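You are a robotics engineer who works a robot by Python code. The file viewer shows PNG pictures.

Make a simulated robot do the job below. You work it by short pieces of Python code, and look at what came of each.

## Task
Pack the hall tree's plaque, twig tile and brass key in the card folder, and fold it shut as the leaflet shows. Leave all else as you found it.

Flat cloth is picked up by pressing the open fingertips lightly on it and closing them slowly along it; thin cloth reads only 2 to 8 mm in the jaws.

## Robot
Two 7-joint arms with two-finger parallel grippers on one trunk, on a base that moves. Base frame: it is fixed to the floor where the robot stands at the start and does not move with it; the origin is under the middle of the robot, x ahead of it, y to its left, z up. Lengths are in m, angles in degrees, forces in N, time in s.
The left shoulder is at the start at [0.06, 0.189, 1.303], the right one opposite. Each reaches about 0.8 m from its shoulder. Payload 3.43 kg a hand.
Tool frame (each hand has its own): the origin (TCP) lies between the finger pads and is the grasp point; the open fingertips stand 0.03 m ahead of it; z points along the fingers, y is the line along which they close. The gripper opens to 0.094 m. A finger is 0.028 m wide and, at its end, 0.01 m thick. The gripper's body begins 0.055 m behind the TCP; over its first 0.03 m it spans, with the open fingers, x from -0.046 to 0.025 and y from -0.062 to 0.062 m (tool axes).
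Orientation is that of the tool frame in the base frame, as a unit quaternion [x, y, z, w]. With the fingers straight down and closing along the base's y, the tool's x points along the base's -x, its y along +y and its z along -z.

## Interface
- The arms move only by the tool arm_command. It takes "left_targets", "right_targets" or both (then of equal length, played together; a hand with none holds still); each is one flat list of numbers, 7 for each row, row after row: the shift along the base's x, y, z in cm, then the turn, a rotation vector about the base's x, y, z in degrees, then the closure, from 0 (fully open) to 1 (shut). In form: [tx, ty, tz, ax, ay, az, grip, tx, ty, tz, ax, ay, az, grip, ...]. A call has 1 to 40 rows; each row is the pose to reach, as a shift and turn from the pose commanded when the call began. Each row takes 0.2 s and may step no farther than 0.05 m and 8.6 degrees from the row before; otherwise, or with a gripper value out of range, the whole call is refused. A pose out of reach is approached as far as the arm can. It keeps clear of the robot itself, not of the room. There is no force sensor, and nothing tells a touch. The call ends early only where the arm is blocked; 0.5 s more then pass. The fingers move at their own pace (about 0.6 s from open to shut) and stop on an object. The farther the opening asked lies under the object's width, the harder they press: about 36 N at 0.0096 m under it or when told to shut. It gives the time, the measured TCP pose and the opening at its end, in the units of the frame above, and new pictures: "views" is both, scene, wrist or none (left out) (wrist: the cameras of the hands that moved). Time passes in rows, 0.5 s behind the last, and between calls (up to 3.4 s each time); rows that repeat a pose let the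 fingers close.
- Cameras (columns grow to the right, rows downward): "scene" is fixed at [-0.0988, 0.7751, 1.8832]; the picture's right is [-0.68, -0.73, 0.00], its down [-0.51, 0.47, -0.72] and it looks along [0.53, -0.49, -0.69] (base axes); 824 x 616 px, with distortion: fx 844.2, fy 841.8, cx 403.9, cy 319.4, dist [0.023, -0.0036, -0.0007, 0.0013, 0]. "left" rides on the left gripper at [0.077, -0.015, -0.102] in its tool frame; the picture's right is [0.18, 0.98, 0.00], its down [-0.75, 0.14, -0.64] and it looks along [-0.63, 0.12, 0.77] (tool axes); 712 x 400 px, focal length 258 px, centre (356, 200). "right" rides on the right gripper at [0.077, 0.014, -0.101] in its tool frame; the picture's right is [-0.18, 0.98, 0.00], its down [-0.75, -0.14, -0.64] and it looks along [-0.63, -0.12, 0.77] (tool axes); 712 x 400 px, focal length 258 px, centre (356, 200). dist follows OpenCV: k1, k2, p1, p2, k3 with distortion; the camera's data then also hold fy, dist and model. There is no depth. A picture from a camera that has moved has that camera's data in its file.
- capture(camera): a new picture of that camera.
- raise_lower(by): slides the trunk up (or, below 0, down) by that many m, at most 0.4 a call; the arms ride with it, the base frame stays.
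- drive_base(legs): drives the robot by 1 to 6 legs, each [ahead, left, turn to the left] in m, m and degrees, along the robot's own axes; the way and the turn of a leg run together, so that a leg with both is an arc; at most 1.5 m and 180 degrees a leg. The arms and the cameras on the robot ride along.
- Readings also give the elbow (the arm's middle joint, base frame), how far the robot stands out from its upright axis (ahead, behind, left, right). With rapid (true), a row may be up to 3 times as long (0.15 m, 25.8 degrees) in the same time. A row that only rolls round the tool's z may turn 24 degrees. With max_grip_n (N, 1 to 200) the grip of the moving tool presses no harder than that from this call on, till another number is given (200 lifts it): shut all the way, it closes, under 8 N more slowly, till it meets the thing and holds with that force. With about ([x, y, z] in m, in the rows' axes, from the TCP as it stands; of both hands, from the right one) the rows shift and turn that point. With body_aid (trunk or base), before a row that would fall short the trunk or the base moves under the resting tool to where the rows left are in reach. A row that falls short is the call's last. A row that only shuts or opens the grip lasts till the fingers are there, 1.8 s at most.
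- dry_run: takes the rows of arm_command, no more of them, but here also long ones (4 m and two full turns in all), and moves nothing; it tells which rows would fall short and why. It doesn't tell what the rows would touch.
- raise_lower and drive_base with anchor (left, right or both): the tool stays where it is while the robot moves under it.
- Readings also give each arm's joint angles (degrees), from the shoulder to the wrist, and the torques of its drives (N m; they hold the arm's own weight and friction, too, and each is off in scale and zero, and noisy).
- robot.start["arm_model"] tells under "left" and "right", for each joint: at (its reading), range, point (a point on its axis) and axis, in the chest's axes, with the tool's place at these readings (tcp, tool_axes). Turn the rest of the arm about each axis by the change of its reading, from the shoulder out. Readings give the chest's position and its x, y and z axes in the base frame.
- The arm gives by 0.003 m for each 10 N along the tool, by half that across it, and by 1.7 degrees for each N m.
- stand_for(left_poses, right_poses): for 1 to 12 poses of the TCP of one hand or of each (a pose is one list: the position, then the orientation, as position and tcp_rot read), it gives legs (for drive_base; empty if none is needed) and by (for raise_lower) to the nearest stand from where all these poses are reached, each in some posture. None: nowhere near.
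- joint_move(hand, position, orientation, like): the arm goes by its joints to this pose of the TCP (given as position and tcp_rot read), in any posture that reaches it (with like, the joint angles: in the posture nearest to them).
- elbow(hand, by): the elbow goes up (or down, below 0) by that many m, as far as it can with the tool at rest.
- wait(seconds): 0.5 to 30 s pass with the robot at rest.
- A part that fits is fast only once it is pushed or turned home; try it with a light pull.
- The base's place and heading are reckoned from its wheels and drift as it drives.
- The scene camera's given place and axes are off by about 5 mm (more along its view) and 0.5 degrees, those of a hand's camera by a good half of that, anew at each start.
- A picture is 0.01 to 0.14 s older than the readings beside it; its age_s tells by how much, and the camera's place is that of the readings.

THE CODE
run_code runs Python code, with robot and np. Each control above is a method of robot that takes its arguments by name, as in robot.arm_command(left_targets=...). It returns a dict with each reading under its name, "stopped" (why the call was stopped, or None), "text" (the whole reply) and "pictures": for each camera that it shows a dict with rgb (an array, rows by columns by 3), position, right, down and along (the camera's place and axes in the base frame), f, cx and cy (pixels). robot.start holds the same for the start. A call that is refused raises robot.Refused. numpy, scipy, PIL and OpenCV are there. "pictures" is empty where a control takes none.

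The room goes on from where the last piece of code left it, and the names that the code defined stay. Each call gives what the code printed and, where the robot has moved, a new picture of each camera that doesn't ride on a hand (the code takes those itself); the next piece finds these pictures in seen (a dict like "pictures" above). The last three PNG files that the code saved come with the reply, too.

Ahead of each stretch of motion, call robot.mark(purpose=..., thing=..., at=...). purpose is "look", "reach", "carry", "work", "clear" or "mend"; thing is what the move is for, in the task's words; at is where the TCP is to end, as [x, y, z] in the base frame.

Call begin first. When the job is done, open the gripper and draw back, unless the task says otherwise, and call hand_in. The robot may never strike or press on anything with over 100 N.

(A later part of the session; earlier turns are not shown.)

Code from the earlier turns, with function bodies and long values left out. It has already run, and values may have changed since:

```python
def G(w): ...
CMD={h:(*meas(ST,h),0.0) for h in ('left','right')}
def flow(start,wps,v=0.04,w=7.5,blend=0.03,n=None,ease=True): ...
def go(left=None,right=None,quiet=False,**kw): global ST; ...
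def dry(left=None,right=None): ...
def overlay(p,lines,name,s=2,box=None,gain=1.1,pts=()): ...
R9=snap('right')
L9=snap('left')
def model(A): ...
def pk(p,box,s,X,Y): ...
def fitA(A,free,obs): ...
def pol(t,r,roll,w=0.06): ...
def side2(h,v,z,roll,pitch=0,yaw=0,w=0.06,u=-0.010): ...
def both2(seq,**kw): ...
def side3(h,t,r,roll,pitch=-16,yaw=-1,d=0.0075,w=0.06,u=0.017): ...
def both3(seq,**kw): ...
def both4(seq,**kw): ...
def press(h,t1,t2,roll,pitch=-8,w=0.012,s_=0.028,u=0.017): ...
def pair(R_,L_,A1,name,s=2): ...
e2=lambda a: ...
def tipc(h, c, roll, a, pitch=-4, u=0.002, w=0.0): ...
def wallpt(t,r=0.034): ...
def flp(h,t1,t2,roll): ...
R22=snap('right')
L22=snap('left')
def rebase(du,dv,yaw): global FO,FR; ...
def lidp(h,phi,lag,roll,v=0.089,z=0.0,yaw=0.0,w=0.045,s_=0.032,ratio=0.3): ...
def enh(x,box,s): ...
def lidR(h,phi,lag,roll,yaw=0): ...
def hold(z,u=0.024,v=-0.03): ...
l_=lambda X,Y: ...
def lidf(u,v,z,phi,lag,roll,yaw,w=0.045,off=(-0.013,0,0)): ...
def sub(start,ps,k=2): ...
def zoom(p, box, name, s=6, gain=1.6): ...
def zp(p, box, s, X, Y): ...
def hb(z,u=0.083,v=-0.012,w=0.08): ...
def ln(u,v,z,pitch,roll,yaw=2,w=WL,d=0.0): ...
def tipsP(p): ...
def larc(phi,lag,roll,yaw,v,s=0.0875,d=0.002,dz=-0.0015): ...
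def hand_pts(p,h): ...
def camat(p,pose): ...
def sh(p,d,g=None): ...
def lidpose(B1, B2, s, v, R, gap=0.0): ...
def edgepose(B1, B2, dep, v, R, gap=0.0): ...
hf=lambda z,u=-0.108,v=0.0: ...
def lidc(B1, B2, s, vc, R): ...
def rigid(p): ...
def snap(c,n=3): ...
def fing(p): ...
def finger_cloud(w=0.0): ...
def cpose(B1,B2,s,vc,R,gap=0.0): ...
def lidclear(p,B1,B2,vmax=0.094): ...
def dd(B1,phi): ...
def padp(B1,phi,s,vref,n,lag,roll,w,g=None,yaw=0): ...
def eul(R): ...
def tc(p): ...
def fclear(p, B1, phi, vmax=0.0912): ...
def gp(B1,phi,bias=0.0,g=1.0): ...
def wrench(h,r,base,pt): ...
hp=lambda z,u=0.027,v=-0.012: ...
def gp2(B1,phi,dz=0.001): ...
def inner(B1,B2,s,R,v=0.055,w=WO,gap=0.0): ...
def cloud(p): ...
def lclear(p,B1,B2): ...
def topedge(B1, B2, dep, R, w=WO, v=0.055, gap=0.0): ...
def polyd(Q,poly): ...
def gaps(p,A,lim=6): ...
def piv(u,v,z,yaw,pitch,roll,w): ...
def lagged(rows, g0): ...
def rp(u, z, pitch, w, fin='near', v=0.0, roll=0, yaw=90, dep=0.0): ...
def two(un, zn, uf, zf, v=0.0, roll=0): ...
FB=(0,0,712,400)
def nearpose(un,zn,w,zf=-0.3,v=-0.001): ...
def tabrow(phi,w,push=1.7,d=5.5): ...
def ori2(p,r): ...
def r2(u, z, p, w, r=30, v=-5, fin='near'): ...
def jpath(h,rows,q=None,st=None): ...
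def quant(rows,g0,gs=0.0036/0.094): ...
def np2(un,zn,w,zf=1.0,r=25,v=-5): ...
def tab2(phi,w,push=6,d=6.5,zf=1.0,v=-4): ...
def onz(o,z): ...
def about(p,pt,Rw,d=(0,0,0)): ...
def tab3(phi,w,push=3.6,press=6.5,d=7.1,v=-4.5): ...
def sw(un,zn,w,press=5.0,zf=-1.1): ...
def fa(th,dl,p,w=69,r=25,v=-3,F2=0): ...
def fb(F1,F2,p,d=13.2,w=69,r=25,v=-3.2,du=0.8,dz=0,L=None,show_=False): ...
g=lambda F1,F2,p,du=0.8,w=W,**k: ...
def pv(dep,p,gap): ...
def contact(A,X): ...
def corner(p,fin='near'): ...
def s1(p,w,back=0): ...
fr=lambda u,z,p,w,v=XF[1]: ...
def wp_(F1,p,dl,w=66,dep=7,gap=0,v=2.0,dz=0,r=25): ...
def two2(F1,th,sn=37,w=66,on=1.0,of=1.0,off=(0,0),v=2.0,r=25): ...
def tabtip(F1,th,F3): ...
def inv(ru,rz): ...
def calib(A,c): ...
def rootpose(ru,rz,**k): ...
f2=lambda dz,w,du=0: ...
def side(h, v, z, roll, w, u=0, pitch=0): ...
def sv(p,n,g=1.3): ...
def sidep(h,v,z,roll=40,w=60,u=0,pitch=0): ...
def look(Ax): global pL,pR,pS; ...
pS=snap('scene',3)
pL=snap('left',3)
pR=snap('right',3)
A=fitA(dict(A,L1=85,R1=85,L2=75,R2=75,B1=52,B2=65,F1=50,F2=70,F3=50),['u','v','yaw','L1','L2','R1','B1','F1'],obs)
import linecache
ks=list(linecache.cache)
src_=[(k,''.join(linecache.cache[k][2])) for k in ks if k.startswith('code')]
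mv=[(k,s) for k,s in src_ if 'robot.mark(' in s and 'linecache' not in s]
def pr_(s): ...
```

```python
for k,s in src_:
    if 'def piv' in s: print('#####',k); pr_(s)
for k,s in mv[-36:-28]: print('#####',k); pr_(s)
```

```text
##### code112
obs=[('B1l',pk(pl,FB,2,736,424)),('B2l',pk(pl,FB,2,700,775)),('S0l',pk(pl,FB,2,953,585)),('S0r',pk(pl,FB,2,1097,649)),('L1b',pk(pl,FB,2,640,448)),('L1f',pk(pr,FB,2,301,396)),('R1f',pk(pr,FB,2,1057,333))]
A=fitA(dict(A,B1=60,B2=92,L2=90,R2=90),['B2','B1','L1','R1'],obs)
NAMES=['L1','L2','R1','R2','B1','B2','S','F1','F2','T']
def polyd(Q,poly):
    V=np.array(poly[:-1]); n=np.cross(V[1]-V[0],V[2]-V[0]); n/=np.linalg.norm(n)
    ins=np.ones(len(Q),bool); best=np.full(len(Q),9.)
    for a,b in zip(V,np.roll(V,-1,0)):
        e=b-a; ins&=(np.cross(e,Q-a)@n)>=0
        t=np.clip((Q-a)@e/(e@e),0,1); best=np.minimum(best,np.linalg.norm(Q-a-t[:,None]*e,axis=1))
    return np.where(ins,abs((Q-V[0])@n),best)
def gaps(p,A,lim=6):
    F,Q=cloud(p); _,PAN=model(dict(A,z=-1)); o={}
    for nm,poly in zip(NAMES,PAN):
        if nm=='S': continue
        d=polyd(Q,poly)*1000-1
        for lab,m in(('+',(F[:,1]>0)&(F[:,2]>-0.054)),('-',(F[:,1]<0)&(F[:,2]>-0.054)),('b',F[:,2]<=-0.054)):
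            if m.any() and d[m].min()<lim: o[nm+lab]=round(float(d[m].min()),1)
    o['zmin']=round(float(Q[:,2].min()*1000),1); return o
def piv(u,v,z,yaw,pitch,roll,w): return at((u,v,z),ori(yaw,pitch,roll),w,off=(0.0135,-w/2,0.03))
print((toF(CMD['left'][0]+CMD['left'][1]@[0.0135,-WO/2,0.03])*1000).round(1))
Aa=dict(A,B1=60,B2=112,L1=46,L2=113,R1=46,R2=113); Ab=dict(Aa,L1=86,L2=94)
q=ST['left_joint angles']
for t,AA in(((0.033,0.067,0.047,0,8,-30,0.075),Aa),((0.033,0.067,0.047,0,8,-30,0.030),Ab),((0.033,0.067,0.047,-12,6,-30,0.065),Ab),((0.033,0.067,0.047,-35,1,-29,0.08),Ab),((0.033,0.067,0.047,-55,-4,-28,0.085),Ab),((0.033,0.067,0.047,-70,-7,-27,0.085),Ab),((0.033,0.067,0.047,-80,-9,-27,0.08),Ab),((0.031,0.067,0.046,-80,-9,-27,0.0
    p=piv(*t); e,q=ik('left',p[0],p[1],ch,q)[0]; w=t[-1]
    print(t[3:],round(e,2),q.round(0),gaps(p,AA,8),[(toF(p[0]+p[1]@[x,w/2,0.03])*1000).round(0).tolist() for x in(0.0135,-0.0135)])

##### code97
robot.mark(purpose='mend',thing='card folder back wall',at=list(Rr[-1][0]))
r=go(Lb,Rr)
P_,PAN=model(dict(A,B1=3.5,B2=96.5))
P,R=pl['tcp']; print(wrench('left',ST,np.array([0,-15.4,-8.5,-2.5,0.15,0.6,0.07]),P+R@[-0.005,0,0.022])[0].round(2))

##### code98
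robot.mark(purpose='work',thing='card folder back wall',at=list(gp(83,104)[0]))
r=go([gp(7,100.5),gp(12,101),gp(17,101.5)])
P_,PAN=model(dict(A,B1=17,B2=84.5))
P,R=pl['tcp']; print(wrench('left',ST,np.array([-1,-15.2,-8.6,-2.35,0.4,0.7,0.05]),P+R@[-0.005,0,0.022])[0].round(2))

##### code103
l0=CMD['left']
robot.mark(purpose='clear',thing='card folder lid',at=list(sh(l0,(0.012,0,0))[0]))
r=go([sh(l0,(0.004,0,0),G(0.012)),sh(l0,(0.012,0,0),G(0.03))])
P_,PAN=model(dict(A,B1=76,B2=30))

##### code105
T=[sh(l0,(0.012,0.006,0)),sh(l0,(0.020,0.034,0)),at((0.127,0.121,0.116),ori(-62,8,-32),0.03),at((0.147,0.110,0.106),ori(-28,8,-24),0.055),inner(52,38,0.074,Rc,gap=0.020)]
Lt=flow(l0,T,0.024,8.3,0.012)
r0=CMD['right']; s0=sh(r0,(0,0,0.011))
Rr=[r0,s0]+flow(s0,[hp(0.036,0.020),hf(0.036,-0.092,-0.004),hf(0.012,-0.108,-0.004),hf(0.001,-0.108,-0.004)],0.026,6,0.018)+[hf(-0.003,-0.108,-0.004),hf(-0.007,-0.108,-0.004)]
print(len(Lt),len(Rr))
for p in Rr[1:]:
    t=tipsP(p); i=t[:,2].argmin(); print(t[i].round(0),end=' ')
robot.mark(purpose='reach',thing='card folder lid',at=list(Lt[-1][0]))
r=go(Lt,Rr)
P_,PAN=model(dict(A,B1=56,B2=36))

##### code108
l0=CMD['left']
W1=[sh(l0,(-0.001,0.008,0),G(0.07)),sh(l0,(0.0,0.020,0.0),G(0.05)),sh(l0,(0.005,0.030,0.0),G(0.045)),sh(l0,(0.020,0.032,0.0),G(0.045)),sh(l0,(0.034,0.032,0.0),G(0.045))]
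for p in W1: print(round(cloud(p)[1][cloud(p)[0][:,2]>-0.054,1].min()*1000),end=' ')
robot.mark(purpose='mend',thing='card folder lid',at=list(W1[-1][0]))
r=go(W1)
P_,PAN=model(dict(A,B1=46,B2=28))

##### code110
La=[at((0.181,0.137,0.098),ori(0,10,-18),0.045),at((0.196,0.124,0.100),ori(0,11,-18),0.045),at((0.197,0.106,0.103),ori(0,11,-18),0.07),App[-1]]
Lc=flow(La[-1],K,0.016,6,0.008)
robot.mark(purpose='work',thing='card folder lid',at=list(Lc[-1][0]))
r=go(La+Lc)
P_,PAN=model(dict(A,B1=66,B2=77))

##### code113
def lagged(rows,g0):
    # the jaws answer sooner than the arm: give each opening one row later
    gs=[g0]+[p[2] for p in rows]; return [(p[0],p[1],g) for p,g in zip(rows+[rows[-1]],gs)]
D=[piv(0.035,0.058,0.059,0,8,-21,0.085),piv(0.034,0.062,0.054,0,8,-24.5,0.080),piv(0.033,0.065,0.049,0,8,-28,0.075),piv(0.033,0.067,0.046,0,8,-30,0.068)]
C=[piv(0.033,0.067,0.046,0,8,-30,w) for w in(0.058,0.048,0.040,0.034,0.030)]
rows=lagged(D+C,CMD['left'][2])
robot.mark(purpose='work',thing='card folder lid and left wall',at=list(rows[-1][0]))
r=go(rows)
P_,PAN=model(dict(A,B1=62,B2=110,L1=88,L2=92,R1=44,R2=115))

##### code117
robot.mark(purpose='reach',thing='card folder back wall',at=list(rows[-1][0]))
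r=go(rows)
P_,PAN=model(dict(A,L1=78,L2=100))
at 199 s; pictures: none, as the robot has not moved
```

```python
D_=dict(src_)
for k in('code116','code118','code122','code123','code127','code161','code162','code164','code165','code169','code170'): 
    print('#####',k); pr_(D_[k])
```

```text
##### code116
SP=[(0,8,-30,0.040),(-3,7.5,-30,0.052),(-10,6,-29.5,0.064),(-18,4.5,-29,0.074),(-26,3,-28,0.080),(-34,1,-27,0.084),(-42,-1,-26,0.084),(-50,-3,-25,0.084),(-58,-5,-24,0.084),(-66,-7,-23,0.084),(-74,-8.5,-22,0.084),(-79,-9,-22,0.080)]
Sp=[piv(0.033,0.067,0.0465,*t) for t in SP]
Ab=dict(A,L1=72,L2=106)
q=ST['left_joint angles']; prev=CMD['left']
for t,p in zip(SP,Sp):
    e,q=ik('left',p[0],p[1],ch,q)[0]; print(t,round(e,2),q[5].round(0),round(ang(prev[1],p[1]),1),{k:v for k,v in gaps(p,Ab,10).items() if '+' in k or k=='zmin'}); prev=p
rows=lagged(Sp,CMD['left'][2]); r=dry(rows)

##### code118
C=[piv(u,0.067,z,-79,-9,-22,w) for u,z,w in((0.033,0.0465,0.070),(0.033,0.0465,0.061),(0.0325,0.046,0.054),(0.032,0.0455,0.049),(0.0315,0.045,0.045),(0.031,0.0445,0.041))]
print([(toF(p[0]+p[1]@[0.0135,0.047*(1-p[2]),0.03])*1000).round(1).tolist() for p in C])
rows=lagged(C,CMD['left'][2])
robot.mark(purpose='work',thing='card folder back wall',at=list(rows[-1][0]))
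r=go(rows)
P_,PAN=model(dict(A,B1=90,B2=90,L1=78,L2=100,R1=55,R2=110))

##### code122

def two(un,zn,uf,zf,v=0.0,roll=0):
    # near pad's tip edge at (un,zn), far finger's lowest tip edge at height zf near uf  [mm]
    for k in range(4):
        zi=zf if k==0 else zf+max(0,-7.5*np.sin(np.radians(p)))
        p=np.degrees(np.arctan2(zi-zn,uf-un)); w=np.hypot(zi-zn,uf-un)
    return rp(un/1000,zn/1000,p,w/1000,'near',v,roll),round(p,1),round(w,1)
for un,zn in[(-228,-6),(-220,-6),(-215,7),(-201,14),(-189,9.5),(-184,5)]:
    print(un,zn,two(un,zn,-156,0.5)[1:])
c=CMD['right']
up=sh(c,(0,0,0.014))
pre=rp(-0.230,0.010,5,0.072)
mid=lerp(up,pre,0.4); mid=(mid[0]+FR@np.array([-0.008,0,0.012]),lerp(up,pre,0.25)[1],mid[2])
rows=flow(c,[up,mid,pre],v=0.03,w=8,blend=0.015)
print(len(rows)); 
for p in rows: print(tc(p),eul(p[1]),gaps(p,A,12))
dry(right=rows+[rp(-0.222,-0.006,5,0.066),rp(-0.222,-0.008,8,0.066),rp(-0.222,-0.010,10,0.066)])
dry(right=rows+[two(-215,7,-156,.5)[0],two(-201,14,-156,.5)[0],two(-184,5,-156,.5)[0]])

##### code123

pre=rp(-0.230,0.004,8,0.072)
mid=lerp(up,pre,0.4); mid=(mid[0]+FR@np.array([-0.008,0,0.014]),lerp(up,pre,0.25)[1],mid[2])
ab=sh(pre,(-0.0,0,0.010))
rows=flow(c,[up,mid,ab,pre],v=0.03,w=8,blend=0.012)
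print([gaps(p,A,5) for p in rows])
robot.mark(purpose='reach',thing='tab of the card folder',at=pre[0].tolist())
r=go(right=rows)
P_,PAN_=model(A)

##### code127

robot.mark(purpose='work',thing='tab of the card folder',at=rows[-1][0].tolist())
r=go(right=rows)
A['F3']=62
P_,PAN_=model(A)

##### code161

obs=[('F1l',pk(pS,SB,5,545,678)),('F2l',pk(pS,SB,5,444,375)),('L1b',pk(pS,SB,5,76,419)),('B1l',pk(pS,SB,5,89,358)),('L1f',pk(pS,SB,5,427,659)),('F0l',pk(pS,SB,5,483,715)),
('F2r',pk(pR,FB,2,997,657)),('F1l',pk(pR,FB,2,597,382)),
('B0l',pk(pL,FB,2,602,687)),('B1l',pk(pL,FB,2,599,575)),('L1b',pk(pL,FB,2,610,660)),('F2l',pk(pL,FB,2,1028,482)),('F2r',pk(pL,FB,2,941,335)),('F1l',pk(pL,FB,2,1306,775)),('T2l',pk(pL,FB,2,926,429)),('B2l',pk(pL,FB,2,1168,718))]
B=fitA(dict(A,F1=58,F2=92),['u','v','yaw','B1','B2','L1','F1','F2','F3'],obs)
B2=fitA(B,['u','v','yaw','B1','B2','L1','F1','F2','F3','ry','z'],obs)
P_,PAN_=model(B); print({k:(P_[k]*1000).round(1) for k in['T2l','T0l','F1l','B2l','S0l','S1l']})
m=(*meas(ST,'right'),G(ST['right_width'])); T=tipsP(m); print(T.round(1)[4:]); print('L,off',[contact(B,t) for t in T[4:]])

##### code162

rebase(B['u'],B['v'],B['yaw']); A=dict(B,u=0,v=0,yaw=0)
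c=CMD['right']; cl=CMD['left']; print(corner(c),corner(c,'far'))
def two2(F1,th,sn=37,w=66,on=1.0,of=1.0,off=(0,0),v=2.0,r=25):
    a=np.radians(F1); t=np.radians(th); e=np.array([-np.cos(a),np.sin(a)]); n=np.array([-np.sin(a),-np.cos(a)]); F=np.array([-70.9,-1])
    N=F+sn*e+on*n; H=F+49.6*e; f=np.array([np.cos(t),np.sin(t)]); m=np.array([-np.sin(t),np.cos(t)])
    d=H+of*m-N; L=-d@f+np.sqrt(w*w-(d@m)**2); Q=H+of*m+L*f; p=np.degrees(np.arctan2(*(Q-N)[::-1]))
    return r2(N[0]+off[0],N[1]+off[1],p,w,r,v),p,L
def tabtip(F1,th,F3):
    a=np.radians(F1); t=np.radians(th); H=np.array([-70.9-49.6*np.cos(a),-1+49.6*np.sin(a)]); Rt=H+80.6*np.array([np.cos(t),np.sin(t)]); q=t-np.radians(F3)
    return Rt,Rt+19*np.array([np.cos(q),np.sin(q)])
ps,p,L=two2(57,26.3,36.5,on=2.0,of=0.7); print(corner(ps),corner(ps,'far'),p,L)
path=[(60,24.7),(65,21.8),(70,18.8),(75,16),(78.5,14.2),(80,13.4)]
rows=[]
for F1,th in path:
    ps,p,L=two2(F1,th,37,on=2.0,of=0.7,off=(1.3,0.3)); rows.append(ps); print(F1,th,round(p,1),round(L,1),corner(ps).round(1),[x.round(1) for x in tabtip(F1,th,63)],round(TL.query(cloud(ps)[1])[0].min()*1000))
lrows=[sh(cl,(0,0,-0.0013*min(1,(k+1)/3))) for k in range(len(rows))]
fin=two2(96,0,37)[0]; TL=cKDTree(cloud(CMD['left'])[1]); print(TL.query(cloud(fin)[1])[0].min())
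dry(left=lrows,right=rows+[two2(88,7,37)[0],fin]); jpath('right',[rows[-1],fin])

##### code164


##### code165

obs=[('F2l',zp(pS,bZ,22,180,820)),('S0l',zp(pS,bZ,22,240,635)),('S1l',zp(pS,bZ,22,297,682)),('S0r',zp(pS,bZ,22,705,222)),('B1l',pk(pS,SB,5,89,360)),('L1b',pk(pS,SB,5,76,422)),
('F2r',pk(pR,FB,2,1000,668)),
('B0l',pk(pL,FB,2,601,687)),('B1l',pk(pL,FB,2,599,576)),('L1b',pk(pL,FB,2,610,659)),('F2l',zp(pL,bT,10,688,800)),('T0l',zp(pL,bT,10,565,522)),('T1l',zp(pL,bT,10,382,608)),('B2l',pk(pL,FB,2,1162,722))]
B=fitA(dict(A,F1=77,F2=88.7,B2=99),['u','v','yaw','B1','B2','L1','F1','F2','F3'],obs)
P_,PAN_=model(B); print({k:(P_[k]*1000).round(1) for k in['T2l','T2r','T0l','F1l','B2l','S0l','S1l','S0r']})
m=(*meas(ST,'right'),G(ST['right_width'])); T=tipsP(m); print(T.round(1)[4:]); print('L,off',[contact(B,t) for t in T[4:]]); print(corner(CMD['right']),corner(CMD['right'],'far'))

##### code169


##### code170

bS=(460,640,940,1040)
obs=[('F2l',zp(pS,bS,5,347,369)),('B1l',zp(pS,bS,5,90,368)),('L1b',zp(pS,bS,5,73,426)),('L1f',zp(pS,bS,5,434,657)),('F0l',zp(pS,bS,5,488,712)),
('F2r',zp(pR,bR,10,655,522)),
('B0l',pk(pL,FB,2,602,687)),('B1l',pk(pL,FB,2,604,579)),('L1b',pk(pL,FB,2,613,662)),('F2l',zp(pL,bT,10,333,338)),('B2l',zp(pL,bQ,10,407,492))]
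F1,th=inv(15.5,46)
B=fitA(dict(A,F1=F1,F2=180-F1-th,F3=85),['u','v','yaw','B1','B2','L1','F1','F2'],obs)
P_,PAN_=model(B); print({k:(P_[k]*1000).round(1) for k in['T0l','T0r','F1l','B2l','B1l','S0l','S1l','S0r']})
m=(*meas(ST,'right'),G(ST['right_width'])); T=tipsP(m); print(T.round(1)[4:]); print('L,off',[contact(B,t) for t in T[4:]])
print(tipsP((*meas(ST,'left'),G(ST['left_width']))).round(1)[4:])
at 199 s; pictures: none, as the robot has not moved
```

```python
rebase(A['u'],A['v'],A['yaw']); A=dict(A,u=0,v=0,yaw=0,B2=66,F2=66,F3=52)
def arcp(h,th,s,roll):
    t=np.radians(th); return sidep(h,91.6+s*np.cos(t)+np.sin(t),-1+s*np.sin(t)-np.cos(t),roll,u=-1)
path=[(92,32.5,40),(101,33,40),(111,33.5,39),(120,34,38),(128,34.5,37),(135,35,36),(139,35,35.5),(141,35,35)]
Ll=[arcp('left',*x) for x in path]; Rr=[arcp('right',*x) for x in path]
print(tc(CMD['left']),tc(CMD['right']))
for x,a,b in zip(path,Ll,Rr):
    Ax=dict(A,L1=x[0],R1=x[0],L2=70,R2=70)
    print(x,tc(a),gaps(a,Ax,16),'|',gaps(b,Ax,16))
dry(Ll,Rr);
```

```text
[ -0.2 106.   22.3] [  -1.4 -106.6   22.3]
(92, 32.5, 40) [ -1.  101.8  22.8] {'L1+': 0.0, 'L1-': 0.0, 'L2+': 6.4, 'L2-': 6.4, 'zmin': 14.2} | {'R1+': 0.0, 'R1-': 0.0, 'R2+': 6.4, 'R2-': 6.4, 'zmin': 14.2}
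(101, 33, 40) [-1.  96.6 22.9] {'L1+': 0.0, 'L1-': 0.0, 'L2+': 6.9, 'L2-': 6.9, 'zmin': 14.2} | {'R1+': 0.0, 'R1-': 0.0, 'R2+': 6.9, 'R2-': 6.9, 'zmin': 14.2}
(111, 33.5, 39) [-1.  91.  22.1] {'L1+': 0.0, 'L1-': 0.0, 'L2+': 7.2, 'L2-': 7.2, 'zmin': 13.6} | {'R1+': 0.0, 'R1-': 0.0, 'R2+': 7.2, 'R2-': 7.2, 'zmin': 13.6}
(120, 34, 38) [-1.  86.1 20.6] {'L1+': 0.0, 'L1-': 0.0, 'L2+': 7.2, 'L2-': 7.2, 'zmin': 12.3} | {'R1+': 0.0, 'R1-': 0.0, 'R2+': 7.2, 'R2-': 7.2, 'zmin': 12.3}
(128, 34.5, 37) [-1.  81.9 18.7] {'L1+': 0.0, 'L1-': 0.0, 'L2+': 6.9, 'L2-': 6.9, 'zmin': 10.6} | {'R1+': 0.0, 'R1-': 0.0, 'R2+': 6.9, 'R2-': 6.9, 'zmin': 10.6}
(135, 35, 36) [-1.  78.5 16.5] {'L1+': 0.0, 'L1-': 0.0, 'L2+': 6.5, 'L2-': 6.5, 'zmin': 8.6} | {'R1+': 0.0, 'R1-': 0.0, 'R2+': 6.5, 'R2-': 6.5, 'zmin': 8.6}
(139, 35, 35.5) [-1.  76.8 14.9] {'L1+': 0.0, 'L1-': -0.0, 'L2+': 6.5, 'L2-': 6.5, 'B2b': 15.0, 'zmin': 7.0} | {'R1+': 0.0, 'R1-': -0.0, 'R2+': 6.5, 'R2-': 6.5, 'B2b': 15.0, 'zmin': 7.0}
(141, 35, 35) [-1.  76.1 14.1] {'L1+': -0.0, 'L1-': -0.0, 'L2+': 6.5, 'L2-': 6.5, 'B2b': 13.9, 'zmin': 6.3} | {'R1+': -0.0, 'R1-': -0.0, 'R2+': 6.5, 'R2-': 6.5, 'B2b': 13.9, 'zmin': 6.3}
every row is in reach
at 199 s; pictures: scene
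```

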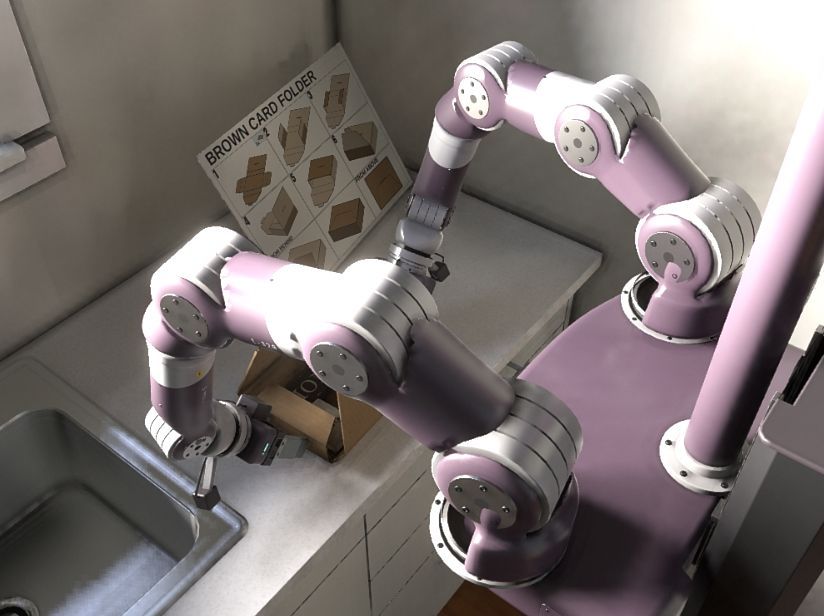

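```python
path=[(92,32.5,40),(101,33,40),(111,33.5,39),(120,34,38),(128,34.5,37),(134,35,36),(137.5,35,35.5)]
Ll=[arcp('left',*x) for x in path]; Rr=[arcp('right',*x) for x in path]
robot.mark(purpose='mend',thing='side walls of the card folder',at=Ll[-1][0].tolist())
r=go(Ll,Rr)
def look2(Ax,box=(210,300,450,500),g=1.4):
    global pS,pL,pR
    pS=snap('scene',3); pL=snap('left',3); pR=snap('right',3)
    PAN=model(Ax)[1] if Ax else []
    overlay(pS,PAN,'a.png',s=5,box=box,gain=g); overlay(pL,PAN,'b.png',s=2,gain=g); overlay(pR,PAN,'c.png',s=2,gain=g)
look2(dict(A,L1=135,R1=135,L2=68,R2=68))
```

```text
left tip [-2.6 77.1 17.4] err [-1.6 -0.4  1.8] aerr [0.1 0.1 0.1] w 0.0605 q [4.5, 53.9, 29.5, 82.9, 70.9, 37.9, -157.3] tq [-1.83, -12.52, -6.93, -1.46, 0.35, 0.77, 0.1]
right tip [ -0.6 -78.8  16.4] err [ 0.2 -1.5  0.7] aerr [ 0.3 -0.2 -0.1] w 0.0593 q [3.3, 60.1, 21.6, 81.1, -117.5, -41.0, 26.4] tq [-3.08, -12.67, -5.85, -1.44, 0.29, -0.79, -0.11]
at 201 s; pictures: scene, a.png, b.png, c.png
```

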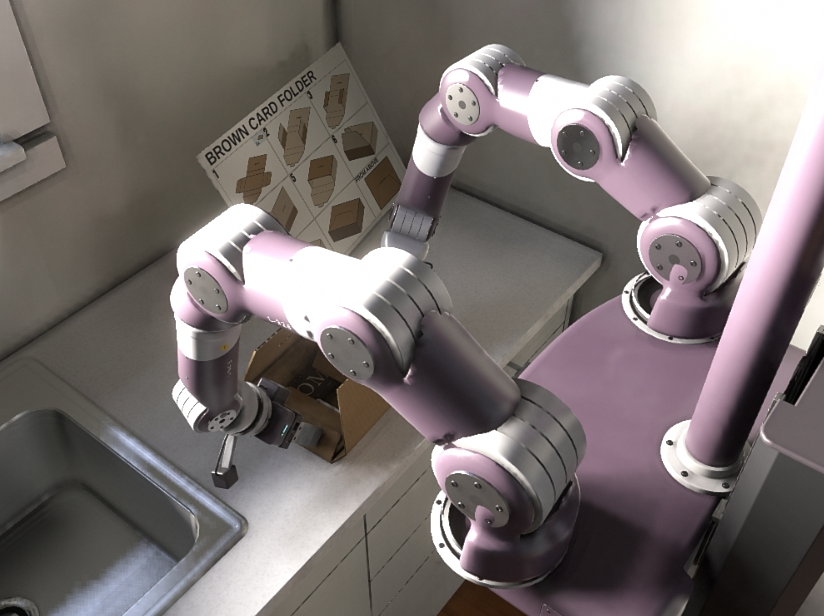

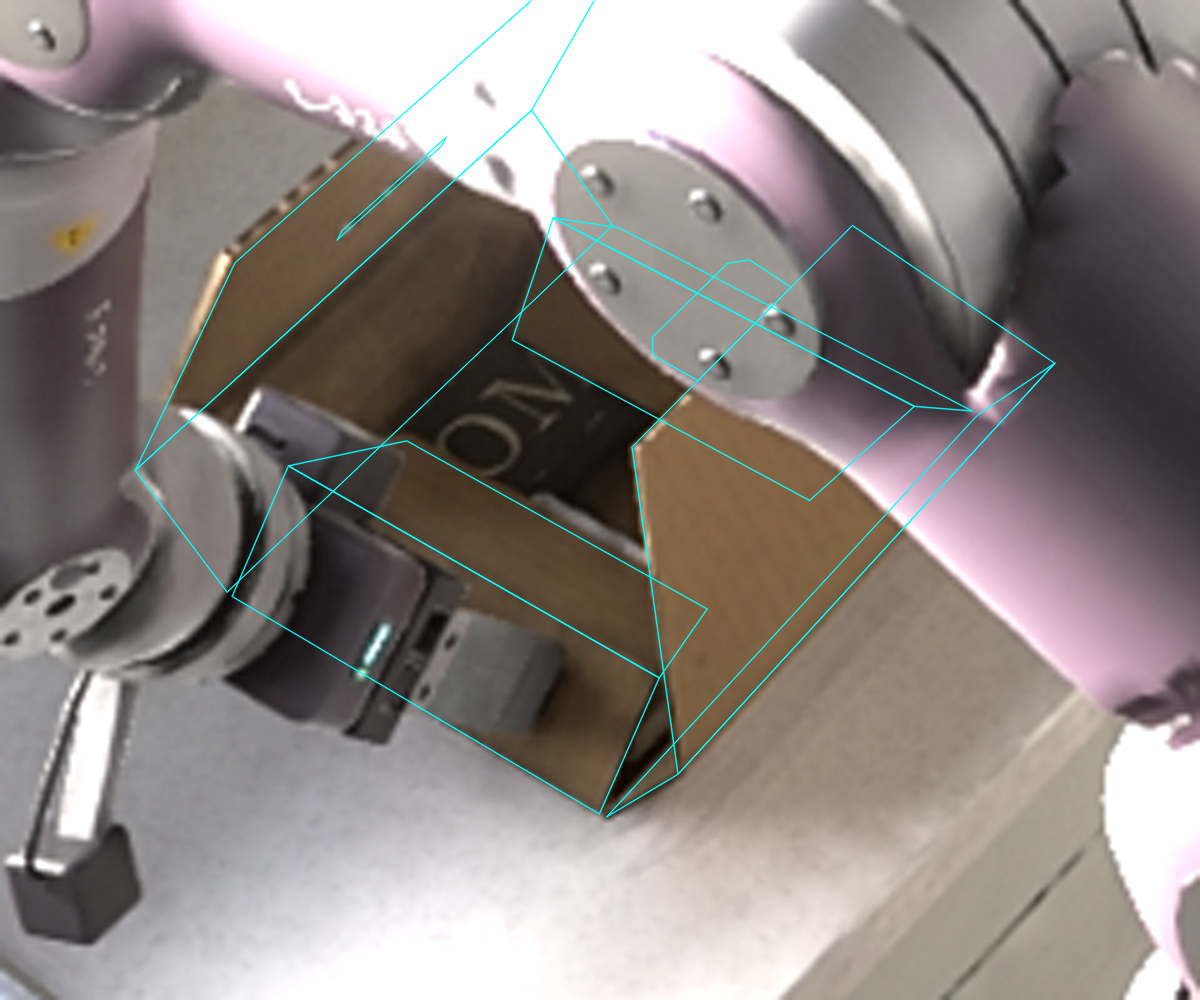

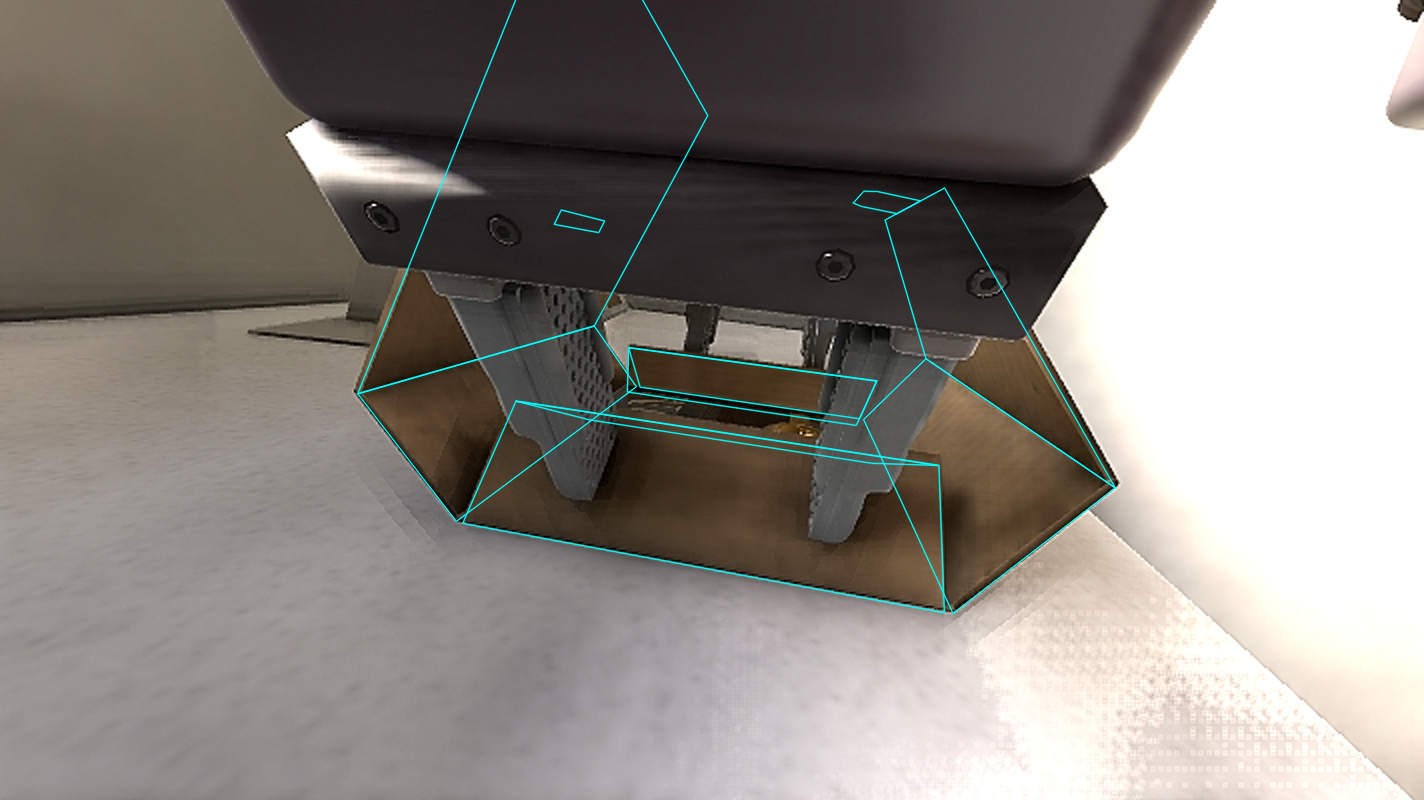

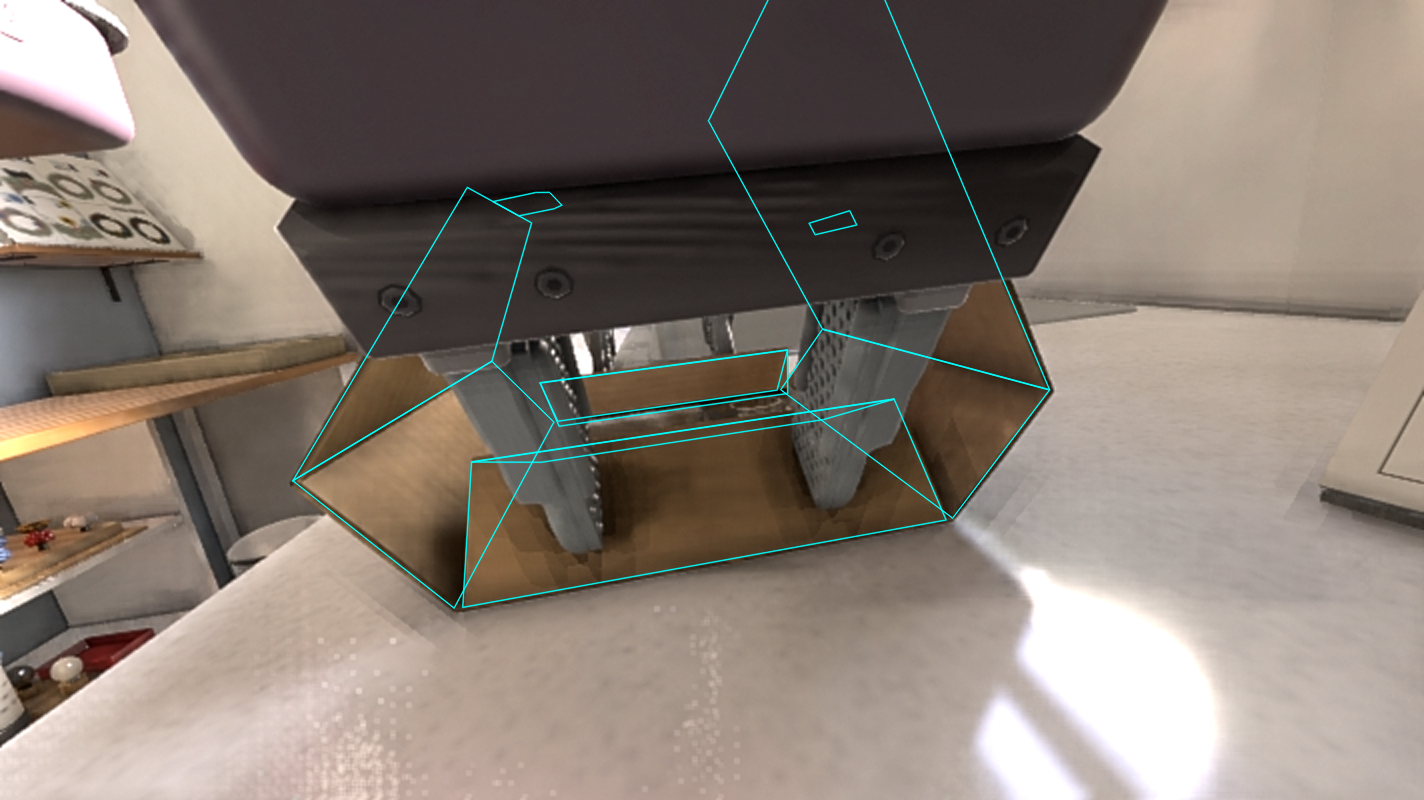

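```python
A.update(B2=65,F2=66,L1=68,R1=68,L2=73,R2=73)
def lidpress(B1,B2,pitch,roll,w,s=38,gap=0,v=67,yaw=-88):
    a=np.radians(B1); t=np.radians(B1+B2); Hh=np.array([70.9+46*np.cos(a),-1+46*np.sin(a)]); f=np.array([np.cos(t),np.sin(t)]); m=np.array([np.sin(t),-np.cos(t)])
    X=Hh+s*f+m; p=piv(X[0]/1000,v/1000,X[1]/1000,yaw,pitch,roll,w/1000)
    F,Q=cloud(p); k=(F[:,1]<0)&(F[:,2]>0.0); d=((Q[k][:,[0,2]]*1000-Hh)@m).min()-1
    return sh(p,np.array([m[0],0,m[1]])*(gap-d)/1000)
hovL=lidpress(50,65,2,-28,75,gap=10)
print(tc(hovL),gaps(hovL,A,30))
def flapq(F1,th,p,L=57,gap=0,w=66,v=2,r=25):
    a=np.radians(F1); t=np.radians(th); Hh=np.array([-70.9-49.6*np.cos(a),-1+49.6*np.sin(a)]); X=Hh+L*np.array([np.cos(t),np.sin(t)])+(1+gap)*np.array([-np.sin(t),np.cos(t)])
    return r2(X[0],X[1],p,w,r,v,'far')
hovR=flapq(56,58,40,gap=13)
print(tc(hovR),gaps(hovR,A,30))
backL=[arcp('left',*x) for x in[(128,35,36),(112,35,37),(94,35,38)]]; backR=[arcp('right',*x) for x in[(128,35,36),(112,35,37),(94,35,38)]]
WLp=[sidep('left',122,37,38,u=0),sidep('left',118,80,33,70,u=70),sh(hovL,(0.006,0.045,0.004)),hovL]
WRp=[sidep('right',122,37,38,u=-2),sidep('right',122,72,33,62,u=-70,pitch=14),sh(hovR,(-0.012,-0.055,0.004)),hovR]
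Rr=flow(backR[-1],WRp,v=0.032,w=7,blend=0.03,ease=False); Rr=flow(backR[-1],WRp,v=0.032,w=7,blend=0.03,n=len(Rr)+1)
Ll=flow(backL[-1],WLp,v=0.032,w=7,blend=0.03,n=len(Rr))
Ll=quant(backL+Ll,CMD['left'][2]); Rr=quant(backR+Rr,CMD['right'][2])
for a,b in list(zip(Ll,Rr))[3:]:
    print(tc(a),round(94*(1-a[2])),gaps(a,A,14),'|',tc(b),round(94*(1-b[2])),gaps(b,A,14))
LP=[lidpress(*x) for x in[(50,65,2,-28,75),(56,78,-1,-26,75),(62,90,-4,-24,75),(70,100,-8,-22,75),(90,90,-9,-22,41)]]
jpath('left',Ll+LP); jpath('right',Rr); dry(Ll+LP,Rr);
```

```text
[139.6  56.9  83.6] {'B2-': 9.6, 'B2b': 26.7, 'zmin': 76.6}
[-109.3   14.2   79. ] {'F2-': 10.7, 'T-': 17.7, 'zmin': 48.5}
[ -0.6 114.1  26.9] 60 {'L1+': -0.4, 'L1-': -0.4, 'L2+': -0.9, 'L2-': -0.9, 'zmin': 18.6} | [  -1.6 -117.5   27.3] 60 {'R1+': -0.5, 'R1-': -0.5, 'R2+': 0.3, 'R2-': 0.3, 'zmin': 19.0}
[ 13.4 130.8  37. ] 60 {'L1+': 13.3, 'L1-': 13.3, 'L2+': 13.3, 'L2-': 13.3, 'zmin': 28.8} | [ -23.2 -132.6   39.7] 60 {'R1+': 13.5, 'R2+': 13.5, 'zmin': 29.4}
[ 35.6 130.9  51.1] 65 {'zmin': 43.2} | [ -50.5 -132.7   54.2] 60 {'zmin': 41.1}
[ 58.3 129.2  64.4] 65 {'zmin': 56.9} | [ -74.3 -121.3   65.5] 60 {'zmin': 48.8}
[ 82.4 124.2  74.2] 71 {'zmin': 66.9} | [-88.6 -99.6  70.7] 60 {'zmin': 50.3}
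[107.  115.9  79.9] 71 {'B2-': 12.0, 'zmin': 72.8} | [-101.3  -76.6   75.3] 66 {'F2-': 9.9, 'zmin': 49.9}
[130.9 105.3  84.6] 71 {'B2-': 10.3, 'zmin': 77.6} | [-113.6  -51.4   80. ] 66 {'F2-': 13.0, 'zmin': 51.2}
[142.8  83.2  85.9] 75 {'B2-': 13.7, 'zmin': 78.9} | [-116.2  -18.6   81.3] 66 {'zmin': 50.8}
[140.7  64.8  84.3] 75 {'B2-': 10.8, 'zmin': 77.3} | [-111.4    4.4   79.8] 66 {'F2-': 12.9, 'zmin': 49.2}
[139.6  56.9  83.6] 75 {'B2-': 9.6, 'zmin': 76.6} | [-109.3   14.2   79. ] 66 {'F2-': 10.7, 'zmin': 48.5}
[-1.  81.8 19.3] 0.0 [   5.   54.   29.   83.   70.   39. -158.]
[-1.  90.2 23.7] 0.0 [   7.   54.   29.   83.   69.   40. -158.]
[ -1.  100.8  25.7] 0.0 [   9.   54.   29.   83.   68.   42. -159.]
[ -0.6 114.1  26.9] 0.0 [  11.   55.   28.   83.   66.   42. -158.]
[ 13.4 130.8  37. ] 0.0 [  13.   55.   26.   82.   60.   43. -154.]
[ 35.6 130.9  51.1] 0.0 [  12.   55.   22.   80.   56.   44. -147.]
[ 58.3 129.2  64.4] 0.0 [  10.   56.   19.   77.   51.   45. -140.]
[ 82.4 124.2  74.2] 0.0 [   9.   58.   16.   73.   47.   46. -132.]
[107.  115.9  79.9] 0.0 [   7.   61.   12.   69.   44.   48. -125.]
[130.9 105.3  84.6] 0.0 [   5.   65.    9.   64.   40.   49. -118.]
[142.8  83.2  85.9] 0.0 [   2.   67.    7.   61.   39.   49. -113.]
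[140.7  64.8  84.3] 0.0 [   0.   67.    7.   61.   39.   48. -112.]
[139.6  56.9  83.6] 0.0 [  -1.   67.    8.   61.   39.   47. -111.]
[130.6  56.9  79.4] 0.0 [  -1.   65.    9.   64.   41.   45. -113.]
[112.8  55.8  73.7] 0.0 [  -2.   65.    9.   65.   38.   46. -111.]
[98.6 54.8 63.3] 0.0 [  -3.   66.    9.   65.   34.   47. -108.]
[87.  53.7 49.7] 0.0 [  -4.   69.    8.   63.   30.   50. -104.]
[53.6 53.9 47.7] 0.0 [  -4.   63.   12.   71.   33.   46. -108.]
[ -1.  -81.8  19.3] 0.0 [   3.   60.   21.   81. -118.  -41.   27.]
[ -1.  -90.2  23.7] 0.0 [   5.   60.   21.   81. -119.  -43.   27.]
[  -1.  -100.8   25.7] 0.0 [   7.   60.   21.   81. -120.  -44.   26.]
[  -1.6 -117.5   27.3] 0.0 [   9.   61.   20.   80. -123.  -45.   26.]
[ -23.2 -132.6   39.7] 0.0 [  12.   52.   26.   88. -114.  -40.   15.]
[ -50.5 -132.7   54.2] 0.0 [ 13.  40.  37.  95. -99. -36.  -2.]
[ -74.3 -121.3   65.5] 0.0 [ 11.  27.  52.  98. -80. -35. -22.]
[-88.6 -99.6  70.7] 0.0 [  7.  17.  64.  99. -62. -38. -39.]
[-101.3  -76.6   75.3] 0.0 [  0.  10.  74. 100. -45. -43. -54.]
[-113.6  -51.4   80. ] 0.0 [ -9.   5.  81. 102. -29. -50. -64.]
[-116.2  -18.6   81.3] 0.0 [-22.   4.  83. 100. -16. -54. -66.]
[-111.4    4.4   79.8] 0.0 [-28.   6.  83.  98. -10. -52. -65.]
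[-109.3   14.2   79. ] 0.0 [-31.   7.  82.  97.  -8. -51. -64.]
every row is in reach
at 201 s; pictures: scene
```

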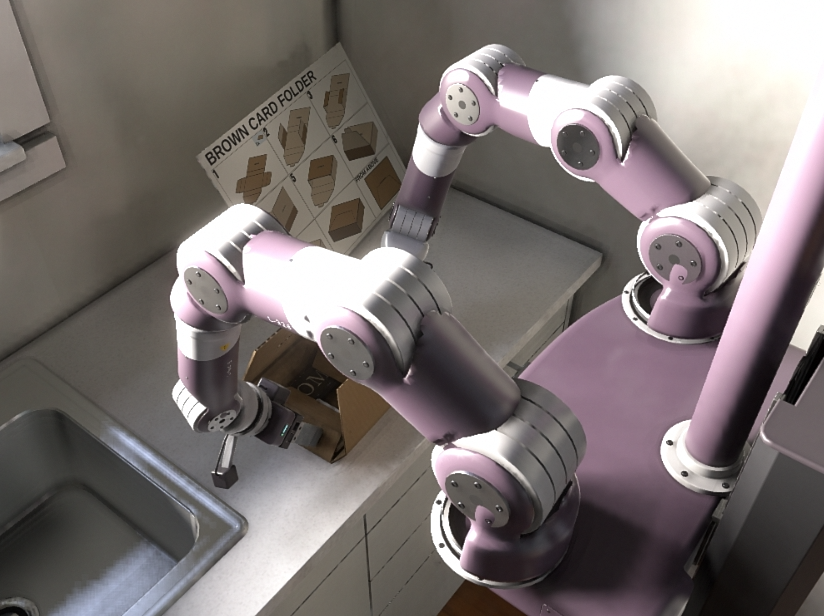

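```python
bk=[(128,34.5,36),(112,33.5,37),(94,32,38)]
backL=[arcp('left',*x) for x in bk]; backR=[arcp('right',*x) for x in bk]
WLp=[sidep('left',128,30,38,u=0),sidep('left',120,80,33,70,u=70),sh(hovL,(0.008,0.045,0.004)),hovL]
WRp=[sidep('right',128,30,38,u=-2),sidep('right',124,72,33,62,u=-72,pitch=14),sh(hovR,(-0.012,-0.055,0.004)),hovR]
Rr=flow(backR[-1],WRp,v=0.03,w=7,blend=0.03,ease=False); Rr=flow(backR[-1],WRp,v=0.03,w=7,blend=0.03,n=len(Rr)+1)
Ll=flow(backL[-1],WLp,v=0.03,w=7,blend=0.03,n=len(Rr))
Ll=quant(backL+Ll,CMD['left'][2]); Rr=quant(backR+Rr,CMD['right'][2])
print([gaps(a,A,8) for a in Ll[3:]],[gaps(a,A,8) for a in Rr[3:]])
robot.mark(purpose='mend',thing='lid of the card folder',at=Ll[-1][0].tolist())
r=go(Ll,Rr)
look2(A)
```

```text
[{'L1+': -0.9, 'L1-': -0.9, 'L2+': 0.1, 'L2-': 0.1, 'zmin': 14.0}, {'zmin': 19.3}, {'zmin': 33.8}, {'zmin': 48.5}, {'zmin': 61.0}, {'zmin': 69.2}, {'zmin': 74.0}, {'zmin': 78.1}, {'zmin': 78.8}, {'zmin': 77.3}, {'zmin': 76.6}] [{'R1+': 0.1, 'R1-': 0.1, 'R2+': 2.2, 'R2-': 2.2, 'zmin': 14.0}, {'zmin': 20.4}, {'zmin': 32.7}, {'zmin': 44.3}, {'zmin': 49.7}, {'zmin': 49.3}, {'zmin': 50.2}, {'zmin': 51.4}, {'zmin': 50.6}, {'zmin': 49.1}, {'zmin': 48.5}]
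left tip [140.   57.1  84.8] err [0.4 0.4 1.1] aerr [-0.4  0.  -0.1] w 0.0753 q [-0.9, 67.6, 4.4, 63.8, 40.0, 47.0, -111.7] tq [-0.38, -17.43, -9.78, -3.73, 0.34, 0.2, 0.06]
right tip [-108.2   15.1   78.1] err [ 1.1  0.8 -1. ] aerr [0.2 0.2 0. ] w 0.0665 q [-30.1, 7.2, 81.3, 97.4, -8.8, -51.9, -64.2] tq [-0.73, -7.59, -6.04, -0.84, 0.16, -1.06, -0.06]
at 204 s; pictures: scene, a.png, b.png, c.png
```

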